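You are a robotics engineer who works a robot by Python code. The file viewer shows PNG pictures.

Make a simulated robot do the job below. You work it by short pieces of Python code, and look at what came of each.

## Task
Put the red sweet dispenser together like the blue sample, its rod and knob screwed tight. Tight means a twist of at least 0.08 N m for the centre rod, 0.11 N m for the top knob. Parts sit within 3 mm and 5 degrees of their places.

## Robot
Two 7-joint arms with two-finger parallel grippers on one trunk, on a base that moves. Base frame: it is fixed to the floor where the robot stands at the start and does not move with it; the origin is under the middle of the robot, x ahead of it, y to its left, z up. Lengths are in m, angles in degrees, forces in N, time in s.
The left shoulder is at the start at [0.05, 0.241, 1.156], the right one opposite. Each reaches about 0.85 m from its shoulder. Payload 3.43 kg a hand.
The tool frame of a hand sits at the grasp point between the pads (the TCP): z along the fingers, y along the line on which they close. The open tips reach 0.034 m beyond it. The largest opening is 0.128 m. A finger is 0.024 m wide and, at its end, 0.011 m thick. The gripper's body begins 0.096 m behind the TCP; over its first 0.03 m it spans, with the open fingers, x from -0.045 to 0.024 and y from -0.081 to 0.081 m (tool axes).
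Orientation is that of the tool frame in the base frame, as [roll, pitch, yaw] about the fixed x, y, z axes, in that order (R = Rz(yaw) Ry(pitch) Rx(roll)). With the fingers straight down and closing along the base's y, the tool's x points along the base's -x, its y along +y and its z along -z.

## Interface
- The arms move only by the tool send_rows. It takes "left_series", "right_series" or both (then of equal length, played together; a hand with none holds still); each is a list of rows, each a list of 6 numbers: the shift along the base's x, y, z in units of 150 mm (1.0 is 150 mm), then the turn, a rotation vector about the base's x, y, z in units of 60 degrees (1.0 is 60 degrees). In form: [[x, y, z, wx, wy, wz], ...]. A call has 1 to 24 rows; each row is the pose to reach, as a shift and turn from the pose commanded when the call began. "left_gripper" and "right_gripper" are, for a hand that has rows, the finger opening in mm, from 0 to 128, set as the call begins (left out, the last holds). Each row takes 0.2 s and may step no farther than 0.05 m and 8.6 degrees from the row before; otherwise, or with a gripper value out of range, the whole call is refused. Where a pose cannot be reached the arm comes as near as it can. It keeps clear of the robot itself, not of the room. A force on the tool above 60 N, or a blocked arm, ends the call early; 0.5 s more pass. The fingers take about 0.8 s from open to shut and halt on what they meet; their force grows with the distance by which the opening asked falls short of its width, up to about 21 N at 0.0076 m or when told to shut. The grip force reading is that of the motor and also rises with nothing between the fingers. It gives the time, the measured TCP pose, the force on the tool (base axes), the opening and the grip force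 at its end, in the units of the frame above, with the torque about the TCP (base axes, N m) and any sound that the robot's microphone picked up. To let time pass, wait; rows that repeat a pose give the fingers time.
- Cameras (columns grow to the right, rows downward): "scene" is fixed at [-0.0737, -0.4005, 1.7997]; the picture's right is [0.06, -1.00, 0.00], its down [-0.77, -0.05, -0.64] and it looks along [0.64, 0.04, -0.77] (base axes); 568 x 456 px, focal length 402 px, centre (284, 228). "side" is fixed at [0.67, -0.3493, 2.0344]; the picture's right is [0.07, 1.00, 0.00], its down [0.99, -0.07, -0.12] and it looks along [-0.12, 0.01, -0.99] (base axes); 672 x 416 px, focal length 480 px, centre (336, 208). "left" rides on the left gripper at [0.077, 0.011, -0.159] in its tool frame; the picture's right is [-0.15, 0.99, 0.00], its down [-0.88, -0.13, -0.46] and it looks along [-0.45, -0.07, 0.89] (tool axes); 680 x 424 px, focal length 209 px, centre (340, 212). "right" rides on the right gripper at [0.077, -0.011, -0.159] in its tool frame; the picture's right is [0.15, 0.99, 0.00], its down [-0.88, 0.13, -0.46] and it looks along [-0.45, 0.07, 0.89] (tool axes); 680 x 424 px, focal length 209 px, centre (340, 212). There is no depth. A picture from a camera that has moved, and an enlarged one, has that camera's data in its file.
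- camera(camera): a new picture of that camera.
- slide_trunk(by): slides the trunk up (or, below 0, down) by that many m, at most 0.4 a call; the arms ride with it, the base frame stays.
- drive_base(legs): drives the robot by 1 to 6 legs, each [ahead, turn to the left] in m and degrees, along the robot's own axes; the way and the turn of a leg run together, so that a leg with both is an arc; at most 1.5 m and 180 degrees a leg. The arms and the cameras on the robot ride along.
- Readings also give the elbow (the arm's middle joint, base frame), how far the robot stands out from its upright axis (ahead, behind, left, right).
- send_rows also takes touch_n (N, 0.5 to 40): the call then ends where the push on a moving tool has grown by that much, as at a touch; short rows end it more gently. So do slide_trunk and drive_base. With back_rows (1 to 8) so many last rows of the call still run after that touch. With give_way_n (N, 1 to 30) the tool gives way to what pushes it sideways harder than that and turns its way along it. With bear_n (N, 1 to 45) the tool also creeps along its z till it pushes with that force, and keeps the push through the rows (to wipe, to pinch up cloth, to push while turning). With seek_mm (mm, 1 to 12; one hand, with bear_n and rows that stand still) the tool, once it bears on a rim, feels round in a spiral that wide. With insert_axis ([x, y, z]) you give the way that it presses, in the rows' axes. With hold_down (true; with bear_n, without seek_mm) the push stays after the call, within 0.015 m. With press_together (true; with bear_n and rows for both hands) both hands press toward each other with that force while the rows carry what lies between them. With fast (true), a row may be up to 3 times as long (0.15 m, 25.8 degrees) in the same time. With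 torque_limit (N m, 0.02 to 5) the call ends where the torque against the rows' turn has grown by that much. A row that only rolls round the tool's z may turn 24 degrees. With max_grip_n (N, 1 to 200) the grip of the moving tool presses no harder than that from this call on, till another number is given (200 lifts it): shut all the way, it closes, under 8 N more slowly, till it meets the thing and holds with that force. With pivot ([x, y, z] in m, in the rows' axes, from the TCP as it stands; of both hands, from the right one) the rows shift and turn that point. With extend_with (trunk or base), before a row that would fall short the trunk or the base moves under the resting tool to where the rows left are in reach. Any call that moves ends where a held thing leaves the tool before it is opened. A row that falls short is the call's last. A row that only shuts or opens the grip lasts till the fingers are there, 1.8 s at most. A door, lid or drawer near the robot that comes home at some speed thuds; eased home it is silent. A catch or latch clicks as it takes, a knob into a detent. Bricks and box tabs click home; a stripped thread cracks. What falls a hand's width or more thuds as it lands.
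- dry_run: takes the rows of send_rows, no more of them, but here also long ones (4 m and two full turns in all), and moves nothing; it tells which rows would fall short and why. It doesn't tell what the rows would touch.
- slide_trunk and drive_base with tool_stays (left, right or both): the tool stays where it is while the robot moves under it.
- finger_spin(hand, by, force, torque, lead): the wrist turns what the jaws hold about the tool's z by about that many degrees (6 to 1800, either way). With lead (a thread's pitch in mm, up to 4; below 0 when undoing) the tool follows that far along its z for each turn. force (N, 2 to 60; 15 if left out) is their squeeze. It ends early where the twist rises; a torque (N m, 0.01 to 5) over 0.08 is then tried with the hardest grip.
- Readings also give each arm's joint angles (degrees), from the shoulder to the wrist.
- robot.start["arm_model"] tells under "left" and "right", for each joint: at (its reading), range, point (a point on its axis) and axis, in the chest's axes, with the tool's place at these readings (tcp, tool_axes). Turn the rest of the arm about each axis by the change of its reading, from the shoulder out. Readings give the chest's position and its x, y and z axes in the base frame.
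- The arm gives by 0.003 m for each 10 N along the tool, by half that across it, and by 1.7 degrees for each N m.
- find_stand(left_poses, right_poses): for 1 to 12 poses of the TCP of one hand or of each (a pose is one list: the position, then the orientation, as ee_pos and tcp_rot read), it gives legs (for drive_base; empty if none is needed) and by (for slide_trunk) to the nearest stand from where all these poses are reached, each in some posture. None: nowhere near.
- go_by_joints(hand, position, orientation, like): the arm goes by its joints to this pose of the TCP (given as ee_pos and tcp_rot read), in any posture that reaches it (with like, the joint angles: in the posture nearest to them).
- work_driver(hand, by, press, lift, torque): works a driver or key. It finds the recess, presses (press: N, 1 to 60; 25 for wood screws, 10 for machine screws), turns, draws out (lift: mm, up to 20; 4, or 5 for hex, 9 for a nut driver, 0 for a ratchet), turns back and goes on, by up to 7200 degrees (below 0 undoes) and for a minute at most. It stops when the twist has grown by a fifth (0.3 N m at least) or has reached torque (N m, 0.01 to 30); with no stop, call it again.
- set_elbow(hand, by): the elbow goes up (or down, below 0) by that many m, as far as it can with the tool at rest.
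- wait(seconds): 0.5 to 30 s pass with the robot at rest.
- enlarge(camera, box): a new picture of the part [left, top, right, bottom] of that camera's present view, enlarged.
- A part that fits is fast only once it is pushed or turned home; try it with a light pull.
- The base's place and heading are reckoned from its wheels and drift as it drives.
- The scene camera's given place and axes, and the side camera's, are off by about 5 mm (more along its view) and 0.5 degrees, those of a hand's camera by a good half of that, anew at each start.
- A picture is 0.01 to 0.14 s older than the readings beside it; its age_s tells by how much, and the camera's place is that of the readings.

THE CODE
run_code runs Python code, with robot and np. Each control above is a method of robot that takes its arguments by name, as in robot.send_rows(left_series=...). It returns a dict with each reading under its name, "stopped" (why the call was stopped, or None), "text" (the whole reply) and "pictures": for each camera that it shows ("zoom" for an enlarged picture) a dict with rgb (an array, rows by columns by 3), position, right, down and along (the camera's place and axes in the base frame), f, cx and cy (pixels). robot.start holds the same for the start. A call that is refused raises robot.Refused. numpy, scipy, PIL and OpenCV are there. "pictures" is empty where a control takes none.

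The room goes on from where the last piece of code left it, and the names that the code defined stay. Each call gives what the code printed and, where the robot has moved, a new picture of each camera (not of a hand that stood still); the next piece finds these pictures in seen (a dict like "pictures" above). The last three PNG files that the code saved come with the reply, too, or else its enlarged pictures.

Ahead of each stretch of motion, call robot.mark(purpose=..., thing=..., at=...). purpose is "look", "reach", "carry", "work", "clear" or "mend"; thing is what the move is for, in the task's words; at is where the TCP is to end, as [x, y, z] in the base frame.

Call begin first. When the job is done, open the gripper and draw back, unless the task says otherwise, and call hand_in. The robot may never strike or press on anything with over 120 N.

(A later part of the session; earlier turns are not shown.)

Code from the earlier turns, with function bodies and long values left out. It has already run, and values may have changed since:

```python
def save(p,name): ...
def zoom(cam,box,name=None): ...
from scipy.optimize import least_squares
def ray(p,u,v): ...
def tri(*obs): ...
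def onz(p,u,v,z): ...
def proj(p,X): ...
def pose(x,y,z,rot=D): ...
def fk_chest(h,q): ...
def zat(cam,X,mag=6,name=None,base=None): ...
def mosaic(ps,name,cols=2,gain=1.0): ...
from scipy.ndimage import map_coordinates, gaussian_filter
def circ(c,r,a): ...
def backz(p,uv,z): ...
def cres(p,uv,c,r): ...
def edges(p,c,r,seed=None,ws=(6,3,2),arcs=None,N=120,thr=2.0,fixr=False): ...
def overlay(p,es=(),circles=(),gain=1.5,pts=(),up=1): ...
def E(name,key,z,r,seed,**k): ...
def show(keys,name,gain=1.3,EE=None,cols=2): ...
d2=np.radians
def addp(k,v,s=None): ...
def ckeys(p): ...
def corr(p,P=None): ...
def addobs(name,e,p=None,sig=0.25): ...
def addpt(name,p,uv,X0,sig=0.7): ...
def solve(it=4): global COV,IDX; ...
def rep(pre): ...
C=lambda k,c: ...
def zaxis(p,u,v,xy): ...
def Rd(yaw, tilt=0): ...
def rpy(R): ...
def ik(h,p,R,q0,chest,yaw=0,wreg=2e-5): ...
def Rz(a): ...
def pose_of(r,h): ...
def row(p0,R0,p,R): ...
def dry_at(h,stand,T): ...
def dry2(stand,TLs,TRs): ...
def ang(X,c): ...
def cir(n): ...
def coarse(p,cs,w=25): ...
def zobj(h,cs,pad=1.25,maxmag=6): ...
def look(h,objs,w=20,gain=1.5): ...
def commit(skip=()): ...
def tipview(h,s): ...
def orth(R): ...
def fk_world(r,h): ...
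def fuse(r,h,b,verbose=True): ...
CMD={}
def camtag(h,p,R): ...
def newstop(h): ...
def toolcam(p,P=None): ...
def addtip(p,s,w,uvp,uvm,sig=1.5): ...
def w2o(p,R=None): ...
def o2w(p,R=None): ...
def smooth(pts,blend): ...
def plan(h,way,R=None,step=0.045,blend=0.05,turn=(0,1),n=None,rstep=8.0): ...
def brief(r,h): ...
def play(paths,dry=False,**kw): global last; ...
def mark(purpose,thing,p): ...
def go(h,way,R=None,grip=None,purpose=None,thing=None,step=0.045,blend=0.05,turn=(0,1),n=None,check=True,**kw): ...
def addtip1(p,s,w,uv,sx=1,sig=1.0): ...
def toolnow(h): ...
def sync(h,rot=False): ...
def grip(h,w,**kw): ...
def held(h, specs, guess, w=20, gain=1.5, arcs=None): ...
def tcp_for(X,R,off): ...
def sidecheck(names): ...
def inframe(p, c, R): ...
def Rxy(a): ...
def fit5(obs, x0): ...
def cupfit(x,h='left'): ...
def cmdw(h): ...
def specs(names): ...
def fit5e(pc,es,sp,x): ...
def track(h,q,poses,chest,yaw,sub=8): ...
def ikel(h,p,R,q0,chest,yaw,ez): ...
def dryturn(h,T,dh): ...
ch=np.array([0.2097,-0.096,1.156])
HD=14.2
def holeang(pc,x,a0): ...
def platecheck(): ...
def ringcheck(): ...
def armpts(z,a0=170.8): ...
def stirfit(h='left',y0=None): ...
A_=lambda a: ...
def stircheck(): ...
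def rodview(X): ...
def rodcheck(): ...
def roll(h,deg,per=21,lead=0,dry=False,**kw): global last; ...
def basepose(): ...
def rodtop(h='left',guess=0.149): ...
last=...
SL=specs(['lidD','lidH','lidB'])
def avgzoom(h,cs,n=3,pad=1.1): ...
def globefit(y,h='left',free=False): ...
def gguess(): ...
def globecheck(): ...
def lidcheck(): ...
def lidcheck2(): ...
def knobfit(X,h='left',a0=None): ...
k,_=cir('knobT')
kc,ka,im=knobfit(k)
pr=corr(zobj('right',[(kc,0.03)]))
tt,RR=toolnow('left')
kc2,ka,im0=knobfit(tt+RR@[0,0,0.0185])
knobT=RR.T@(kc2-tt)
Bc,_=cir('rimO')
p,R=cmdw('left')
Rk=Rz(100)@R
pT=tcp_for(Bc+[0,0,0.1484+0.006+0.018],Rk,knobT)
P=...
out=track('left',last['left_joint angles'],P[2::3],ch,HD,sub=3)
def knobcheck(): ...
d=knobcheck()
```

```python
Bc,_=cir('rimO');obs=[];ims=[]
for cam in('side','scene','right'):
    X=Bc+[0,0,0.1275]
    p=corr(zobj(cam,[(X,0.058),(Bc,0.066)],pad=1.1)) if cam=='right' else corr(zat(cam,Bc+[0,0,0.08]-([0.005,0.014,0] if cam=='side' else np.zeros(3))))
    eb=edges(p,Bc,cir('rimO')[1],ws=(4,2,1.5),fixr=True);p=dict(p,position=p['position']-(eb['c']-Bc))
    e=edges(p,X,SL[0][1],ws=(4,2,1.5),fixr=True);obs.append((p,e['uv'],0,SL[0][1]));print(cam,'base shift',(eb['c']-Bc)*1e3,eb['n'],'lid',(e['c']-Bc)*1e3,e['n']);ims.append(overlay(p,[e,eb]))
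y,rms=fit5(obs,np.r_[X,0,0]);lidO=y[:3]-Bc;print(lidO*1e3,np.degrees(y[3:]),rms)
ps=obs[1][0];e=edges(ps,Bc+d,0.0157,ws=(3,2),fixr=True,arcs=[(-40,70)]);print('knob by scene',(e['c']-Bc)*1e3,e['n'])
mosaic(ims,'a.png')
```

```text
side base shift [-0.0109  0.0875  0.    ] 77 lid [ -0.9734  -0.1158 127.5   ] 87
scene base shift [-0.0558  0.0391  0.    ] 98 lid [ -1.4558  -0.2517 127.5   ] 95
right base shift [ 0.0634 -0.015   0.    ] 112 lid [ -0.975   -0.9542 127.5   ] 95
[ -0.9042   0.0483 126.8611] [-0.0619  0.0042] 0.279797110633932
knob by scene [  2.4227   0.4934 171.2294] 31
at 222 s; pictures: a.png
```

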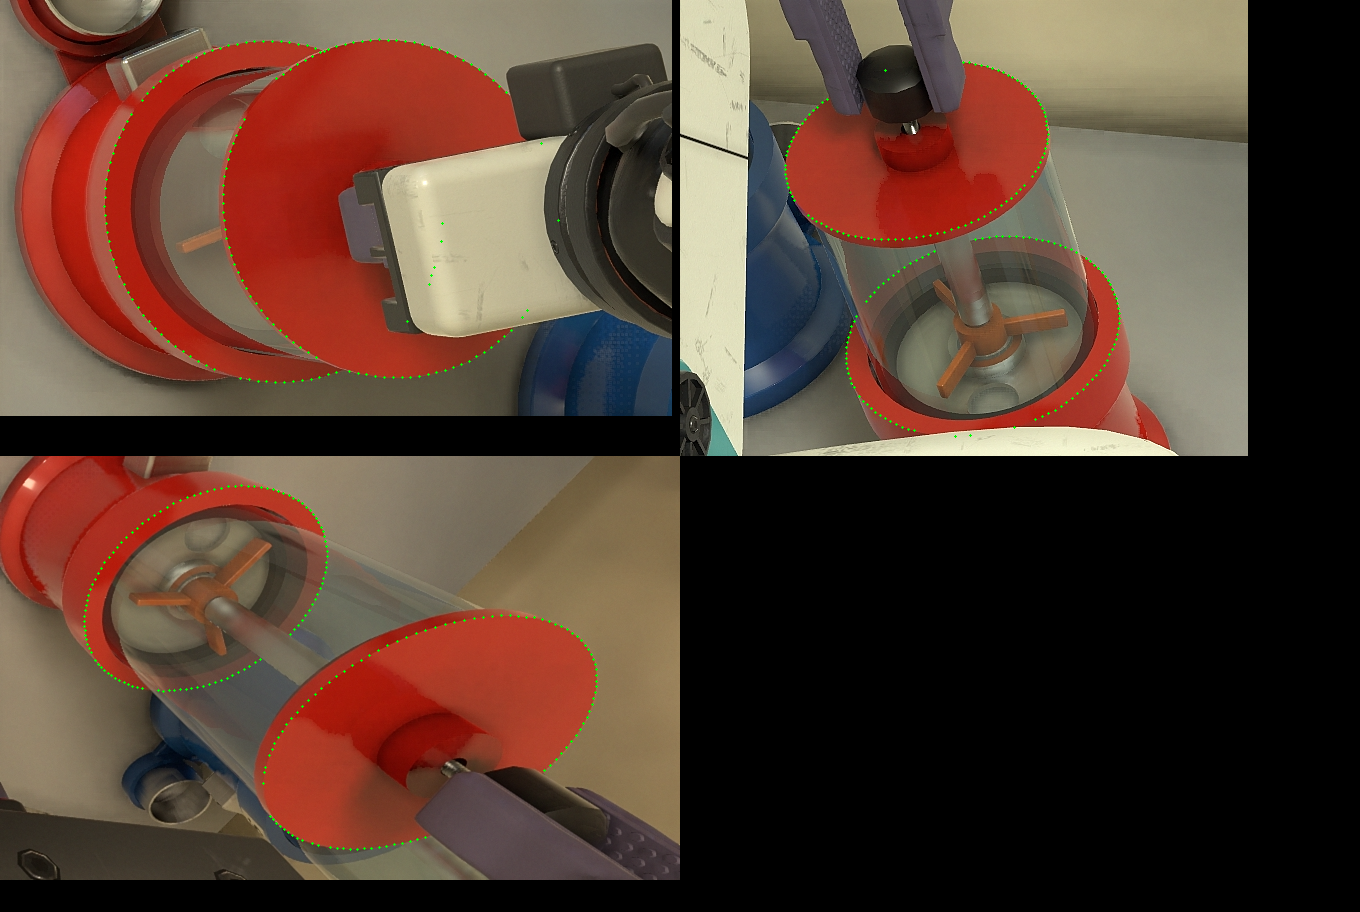

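```python
def knobcheck():
    newstop('left');newstop('right');look('right',['base'],w=10);commit();Bc,_=cir('rimO')
    tt,RR=toolnow('left');kc,ka,im=knobfit(tt+RR@knobT)
    xl,im1,_,_=held('left',SL[:1],Bc+lidO,w=10);d=kc-xl+lidO;print('>>> knob top - base',d*1e3,'tcp',(tt-xl+lidO)*1e3,'lean',np.degrees(RR[:2,2]))
    pr=corr(zobj('right',[(Bc+[0,0,0.148],0.02)]))
    mosaic([im,overlay(pr,circles=[(Bc+d,0.016),(Bc+d-[0,0,0.018],0.016)],gain=2)],'a.png');return d
p,R=cmdw('left');dR=Rxy([d2(-0.25),d2(0.28)])
go('left',[p+[-0.001,0.0001,-0.003]],dR@R,purpose='carry',thing='top knob',n=2)
d=knobcheck()
if np.linalg.norm(d[:2])<0.0011:
    p,R=cmdw('left');k=-0.6*d
    go('left',[p+[k[0],k[1],-0.001],p+[k[0],k[1],-0.011]],purpose='carry',thing='top knob',step=0.0025,touch_n=3,blend=0.0005)
    d=knobcheck()
```

```text
2 rows: every row is in reach
left t 223.2 pos [0.6953, 0.0068, 1.0965] [179.7, 0.3, 6.2] F [-1.0, 0.4, -0.4] M [-0.01, 0.02, 0.0] w 0.031 20.8 q [117.7, 0.8, -101.5, 60.6, -60.2, 94.6, 50.2] el [0.4691, 0.2024, 1.2977] chest [0.2097, -0.0943, 1.1575] stop: None | ["left joints allow a turn about the tool's z of: [220.0, -140.0]"]
left read [0.6953 0.0068 1.0965] cam [ 2.2  1.  -1.5] fk [ 0.8  2.6 -0.5] cmd [ 0.1  0.4 -0.4] rpy [179.62   0.23   6.12] [179.72   0.36   6.25]
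right read [ 0.6905 -0.2709  1.0672] cam [-1.5 -0.7  0.9] fk [-1.1  1.8  0.8] cmd [-1.3  0.4  2.8] rpy [ 179.73    0.17 -171.85] [ 179.71    0.13 -171.99]
right rimO d [0.3 0.3] D 131.9/131.8 114 0.19 
right rimI d [0.3 0.4] D 111.7/111.5 108 0.23 
high [('globeT', 'l0', 3.13), ('globeB', 'l0', 3.32), ('knobT', 'l18', 0.53)]
knob [0.6967 0.0081 1.0775] AF 31.03 flat normal 5.9 in tool [ 0.261  -0.0104 18.5   ] 240 0.03863970223823808
held at [0.6965 0.0083 1.0351] rel tool (world axes, mm) [  0.03   0.05 -60.92] tool axes [ 0.27 -0.45 60.92] n [86] D [np.float64(115.93)] rms 0.28
>>> knob top - base [ -0.7332  -0.0919 169.2832] tcp [ -0.9318  -0.0006 187.7837] lean [-0.1851 -0.4018]
6 rows: every row is in reach
left t 224.8 pos [0.6967, 0.0072, 1.088] [179.8, 0.3, 6.2] F [-0.1, 0.2, 1.1] M [0.04, 0.01, -0.03] w 0.031 20.7 q [117.1, 1.0, -101.9, 61.6, -60.6, 93.6, 50.6] el [0.4731, 0.2057, 1.2932] chest [0.2096, -0.0944, 1.1577] stop: stopped in row 6 (left hand): the force on the tool changed by as much as was asked; the commanded pose now lies on the row's line, as far along as the tool got | ["left joints allow a turn about the tool's z of: [220.0, -140.0]", "stopped in row 6 (left hand): the force on the tool changed by as much as was asked; the commanded pose now lies on the row's line, as far along as the tool got"]
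left read [0.6967 0.0072 1.088 ] cam [-0.   0.1 -0.6] fk [-0.5  1.6 -0.3] cmd [0. 0. 0.] rpy [179.8    0.26   6.07] [179.8    0.32   6.17]
right read [ 0.6904 -0.271   1.0671] cam [-1.5 -0.7  1. ] fk [-1.1  1.8  1. ] cmd [-1.2  0.5  2.9] rpy [ 179.73    0.17 -171.84] [ 179.8     0.22 -171.92]
right rimO d [0.3 0.3] D 131.9/131.8 114 0.22 
right rimI d [0.3 0.4] D 111.7/111.5 107 0.22 
high [('globeT', 'l0', 3.13), ('globeB', 'l0', 3.32), ('knobT', 'l18', 0.53)]
knob [0.6972 0.0081 1.0693] AF 30.98 flat normal 6.0 in tool [ 0.2696 -0.0247 18.4998] 240 0.03094528261977144
held at [0.6963 0.008  1.0356] rel tool (world axes, mm) [ -0.76  -0.16 -52.2 ] tool axes [-0.53 -0.1  52.2 ] n [90] D [np.float64(116.2)] rms 0.24
>>> knob top - base [  0.0425   0.1897 160.5608] tcp [ -0.1465   0.2082 179.0616] lean [-0.237  -0.2224]
at 225 s; pictures: scene, left, side, a.png
```

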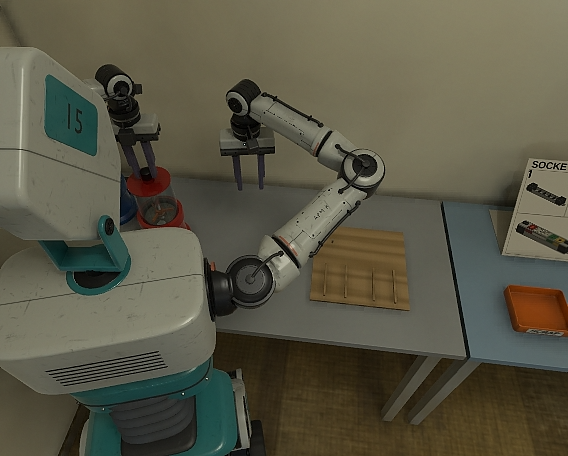

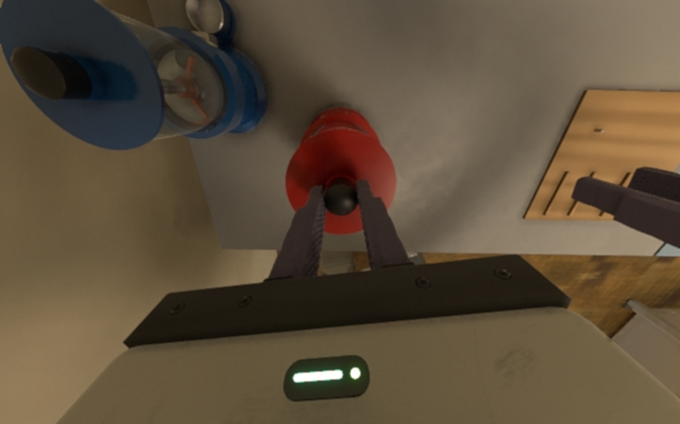

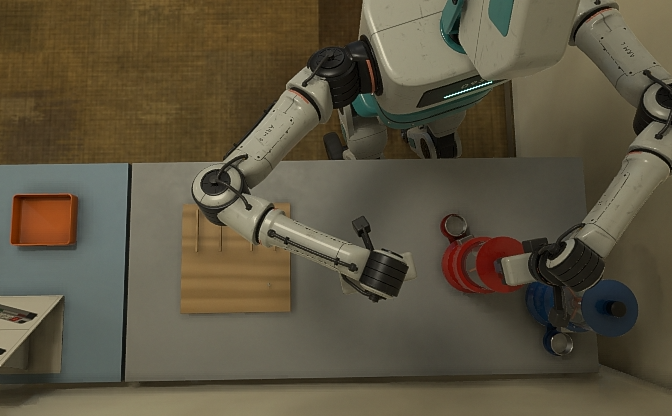

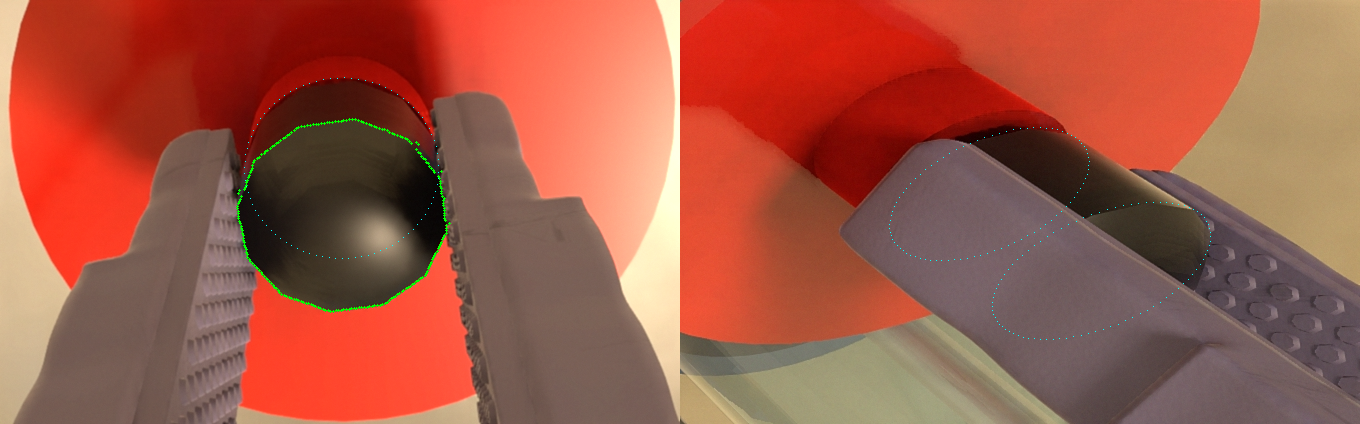

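```python
sync('left');p,R=cmdw('left');mark('work','top knob',p-[0,0,0.0036])
last=robot.finger_spin(hand='left',by=840,force=15,torque=0.16,lead=1.0);brief(last,'left');CMD['left']=pose_of(last,'left')
d=knobcheck()
def knobz():
    Bc,_=cir('rimO');p=avgzoom('right',[(Bc+[0,0,0.148],0.02)]);return p
```

```text
left t 256.0 pos [0.6974, 0.007, 1.0843] [179.2, -0.7, -114.7] F [0.0, -0.4, -0.4] M [-0.01, -0.03, 0.0] w 0.0478 0.0 q [104.8, 1.0, -81.1, 60.8, -80.3, 105.4, -66.5] el [0.4927, 0.2086, 1.2403] chest [0.2097, -0.0944, 1.1577] stop: None | ['left_mean force: [0.1, 0.12, 0.22]', 'right_mean force: [0.15, -0.03, 0.33]', 'fingers rolled: 840.0', 'strokes: 6']
left read [0.6974 0.007  1.0843] cam [ 0.6  0.6 -0. ] fk [-0.2  2.1  0.4] cmd [0. 0. 0.] rpy [ 179.32   -0.59 -114.76] [ 179.3    -0.64 -114.62]
right read [ 0.6905 -0.2709  1.0672] cam [-1.5 -0.7  0.9] fk [-0.7  1.5  1. ] cmd [-1.3  0.4  2.8] rpy [ 179.73    0.17 -171.85] [ 179.76    0.21 -172.01]
right rimO d [0.4 0.3] D 131.9/131.8 114 0.21 
right rimI d [0.4 0.4] D 111.7/111.5 106 0.23 
high [('globeT', 'l0', 3.13), ('globeB', 'l0', 3.32), ('knobT', 'l18', 0.53)]
knob [0.6977 0.0084 1.0659] AF 31.07 flat normal 4.2 in tool [-0.2688  0.0333 18.4966] 240 0.03507036127328462
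held at [0.6967 0.0083 1.0351] rel tool (world axes, mm) [ -1.2    0.11 -49.34] tool axes [-0.1   0.56 49.35] n [93] D [np.float64(115.91)] rms 0.26
>>> knob top - base [  0.1039   0.1156 157.7015] tcp [  0.2995  -0.0614 176.1982] lean [-0.8601 -0.2513]
at 256 s; pictures: scene, left, side, a.png
```

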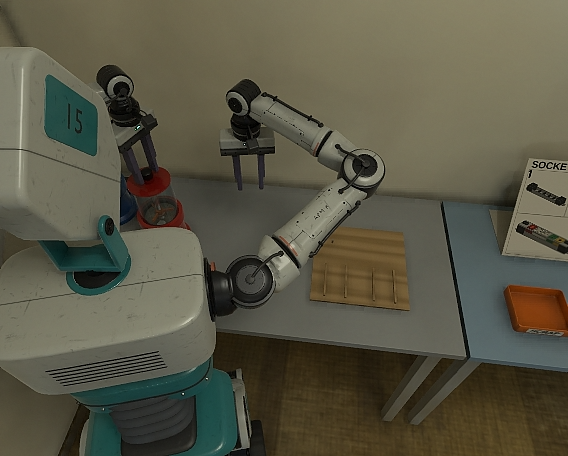

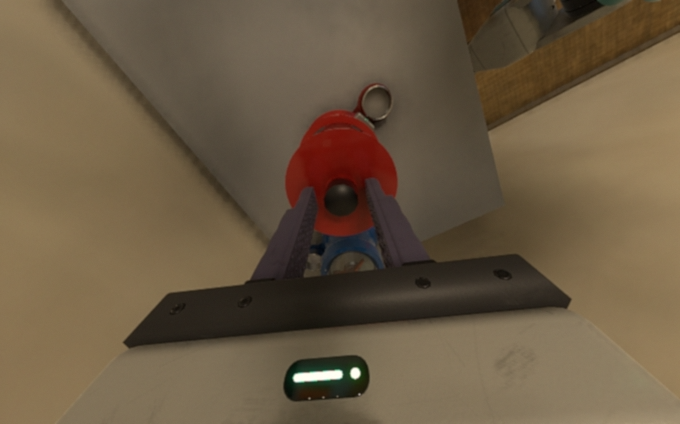

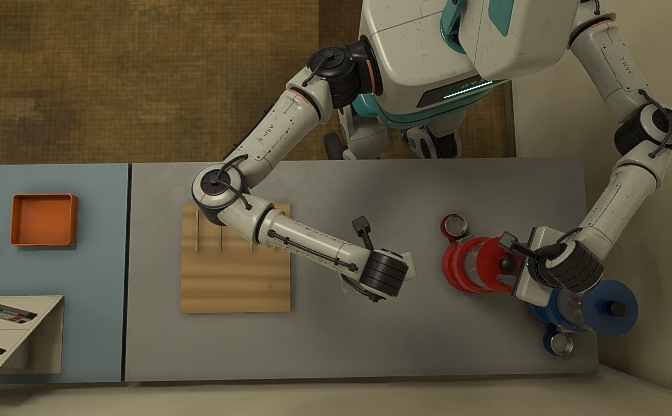

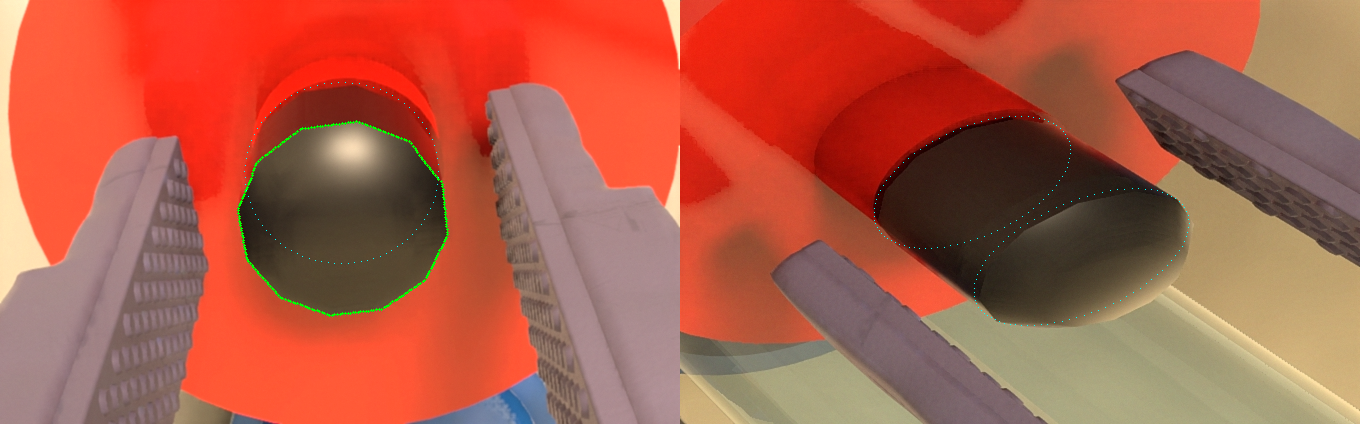

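```python
sync('left',rot=True);p,R=cmdw('left')
go('left',[p+[-0.0003,0,0.0003]],Rd(154.2),purpose='work',thing='top knob')
last=robot.finger_spin(hand='left',by=1080,force=15,torque=0.16,lead=1.0);brief(last,'left');CMD['left']=pose_of(last,'left')
d=knobcheck()
def basecheck():
    p=corr(zat('side',[0.64,-0.02,0.86]));c,r=cir('rimO');e1=edges(p,c,r,ws=(8,3,1.5),fixr=True,arcs=[(170,350)]);c2,r2=cir('trayO');e2=edges(p,c2,r2,ws=(6,2,1.5),arcs=[(150,320)],fixr=True)
    dd=e1['c']-e2['c'];print('base shift',np.round((e1['c']-c)[:2]*1e3,1),'dir %.2f'%np.degrees(np.arctan2(dd[1],dd[0])),e1['n'],e2['n']);return overlay(p,[e1,e2])
mosaic([basecheck()],'b.png',cols=1)
```

```text
15 rows: every row is in reach
left t 259.3 pos [0.6979, 0.0068, 1.0848] [-180.0, 0.1, -25.8] F [0.5, 0.4, 0.4] M [0.0, -0.01, 0.0] w 0.0478 0.0 q [109.4, 1.6, -89.0, 61.7, -73.5, 100.5, 21.8] el [0.4839, 0.2115, 1.2592] chest [0.2097, -0.0951, 1.1574] stop: None | ["left joints allow a turn about the tool's z of: [190.0, -170.0]"]
left t 291.2 pos [0.6956, 0.0078, 1.0831] [-179.3, 0.0, -56.7] F [0.4, -0.9, -0.6] M [-0.04, 0.0, 0.02] w 0.0473 0.0 q [105.8, 1.8, -82.9, 63.1, -79.7, 103.6, -7.5] el [0.4882, 0.2157, 1.2441] chest [0.2097, -0.0951, 1.1574] stop: the twist at the wrist rose to the torque asked for | ['left_mean force: [-0.1, -0.13, 0.02]', 'right_mean force: [0.28, 0.08, -0.09]', 'fingers rolled: 626.0', 'strokes: 6']
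left read [0.6956 0.0078 1.0831] cam [ 2.7 -1.3  0.3] fk [ 1.   0.5 -0. ] cmd [0. 0. 0.] rpy [-179.39   -0.05  -56.82] [-179.33   -0.01  -56.71]
right read [ 0.6905 -0.2709  1.0672] cam [-1.5 -0.7  0.9] fk [-0.9  1.4  0.5] cmd [-1.3  0.4  2.8] rpy [ 179.73    0.17 -171.85] [ 179.72    0.27 -171.92]
right rimO d [0.3 0.1] D 131.8/131.8 113 0.21 
right rimI d [0.3 0.2] D 111.6/111.5 107 0.21 
high [('globeT', 'l0', 3.13), ('globeB', 'l0', 3.32), ('knobT', 'l18', 0.53)]
knob [0.6972 0.0083 1.0647] AF 31.01 flat normal 3.0 in tool [-0.0221 -0.1511 18.5014] 240 0.03182853006907047
held at [0.6963 0.0083 1.035 ] rel tool (world axes, mm) [ -0.59   0.15 -48.15] tool axes [-0.48  0.93 48.14] n [84] D [np.float64(115.89)] rms 0.35
>>> knob top - base [ -0.0266   0.0998 156.5084] tcp [ -0.3144  -0.0976 175.0072] lean [0.5372 0.2979]
base shift [-0.   0.1] dir 17.32 41 54
at 291 s; pictures: scene, left, side, a.png, b.png
```

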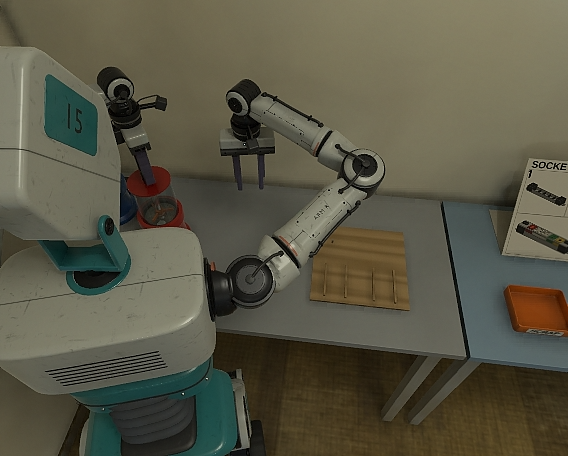

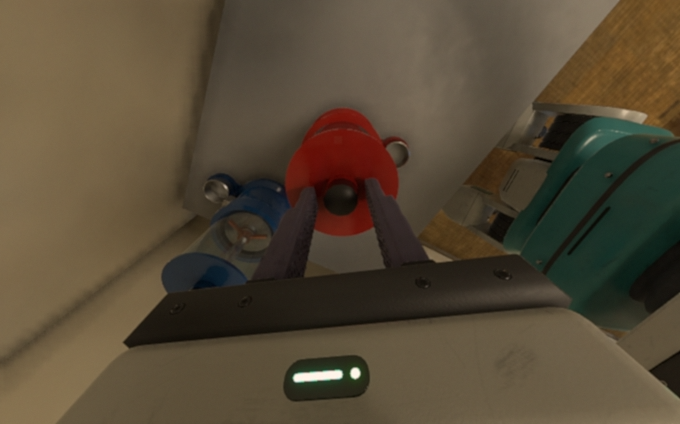

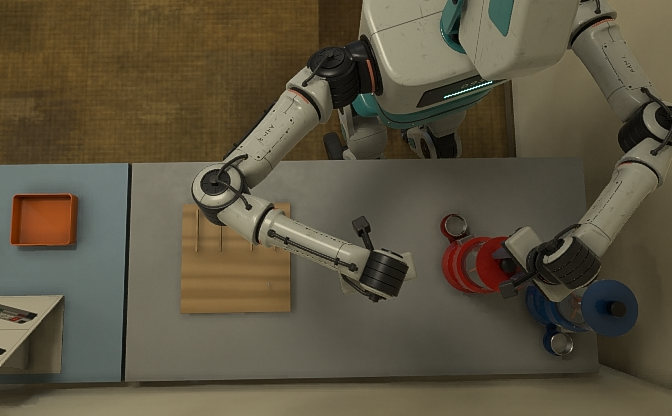

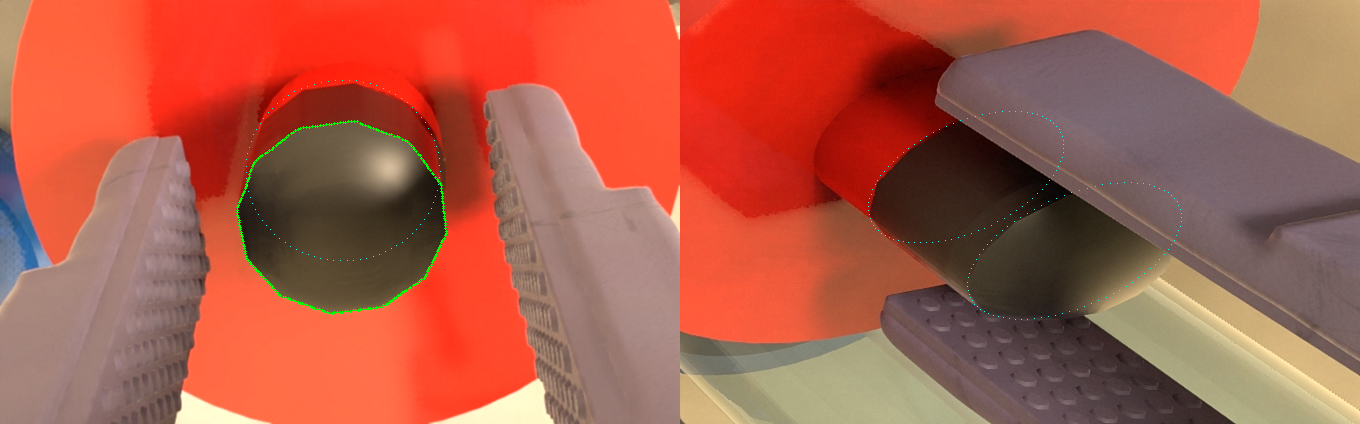

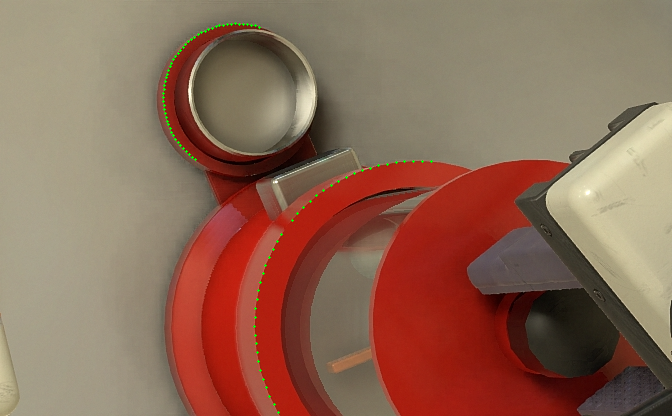

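```python
sync('left');p,R=cmdw('left');print(p)
r=go('left',[p+np.array([0,0,0.05]),np.array([0.60,0.06,1.16])],purpose='clear',thing='top knob',blend=0.02)
print(r['text'] if isinstance(r,dict) else r)
```

```text
[0.6969 0.0081 1.0831]
5 rows: every row is in reach
left t 292.6 pos [0.5985, 0.0591, 1.16] [-179.0, -0.2, -56.8] F [-0.5, 0.3, 0.5] M [-0.02, 0.01, -0.02] w 0.0473 0.1 q [121.1, 19.0, -87.0, 86.5, -61.6, 103.9, 0.8] el [0.4264, 0.2912, 1.3137] chest [0.2097, -0.095, 1.1573] stop: None | ["left joints allow a turn about the tool's z of: [170.0, -200.0]"]
clock: 292.6
left_ee_pos: [0.5985, 0.0591, 1.16]
left_tcp_rot: [-179.0, -0.2, -56.8]
left_force: [-0.5, 0.3, 0.5]
left_moment: [-0.02, 0.01, -0.02]
left_grip_width: 0.0473
left_grip_force: 0.1
left_joint angles: [121.1, 19.0, -87.0, 86.5, -61.6, 103.9, 0.8]
left_elbow: [0.4264, 0.2912, 1.3137]
right_ee_pos: [0.6897, -0.2705, 1.068]
right_tcp_rot: [179.7, 0.2, -171.9]
right_force: [0.5, 0.2, -0.6]
right_moment: [0.01, 0.01, -0.02]
right_grip_width: 0.0441
right_grip_force: 0.1
right_joint angles: [115.3, 58.2, -94.8, 105.3, 107.4, -102.2, 54.7]
right_elbow: [0.5409, -0.5237, 1.2291]
left joints allow a turn about the tool's z of: [170.0, -200.0]
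trunk travel left (down, up): [-0.329, 0.072]
robot x, y, heading: [0.2104, -0.0978, 14.3]
stands out: [0.483, 0.28, 0.383, 0.558]
chest position: [0.2097, -0.095, 1.1573]
chest axes: [[0.9693, 0.2459, 0.0], [-0.2459, 0.9693, -0.0001], [0.0, 0.0001, 1.0]]
at 293 s; pictures: scene, left, side
```

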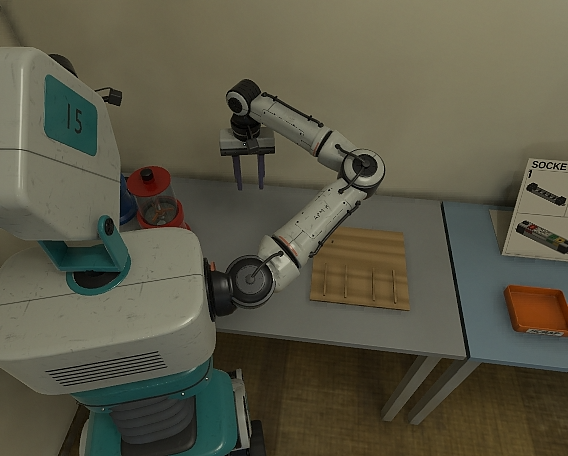

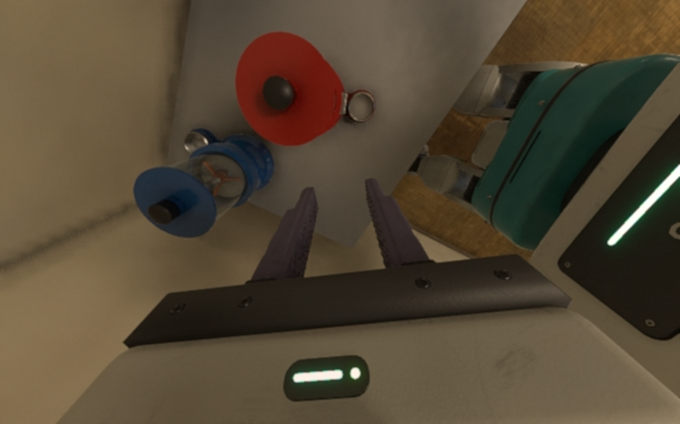

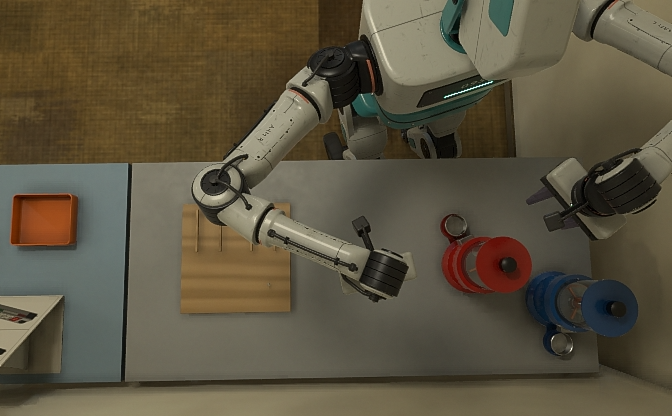

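```python
from PIL import Image
a=robot.enlarge(camera='side',box=[425,200,655,370])['pictures']['zoom']['rgb']
b=robot.enlarge(camera='scene',box=[105,155,205,240])['pictures']['zoom']['rgb']
c=robot.camera(camera='right')['pictures']['right']['rgb']
Image.fromarray(np.uint8(a)).save('a.png');Image.fromarray(np.uint8(b)).save('b.png');Image.fromarray(np.uint8(c)).save('c.png')
```

```text
at 293 s; pictures: a.png, b.png, c.png
```

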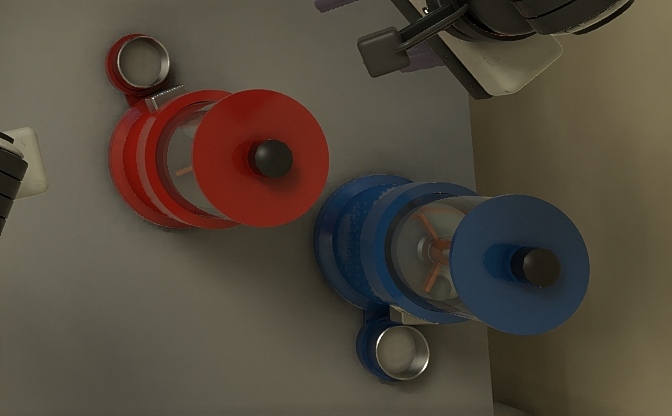

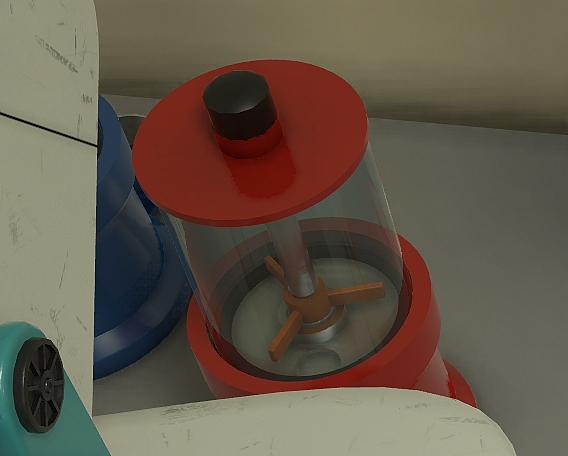

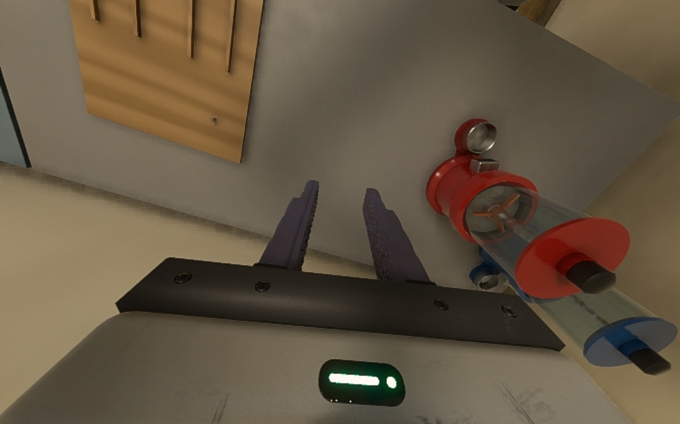

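Request:
hand_in()

```text
Handed in.
```

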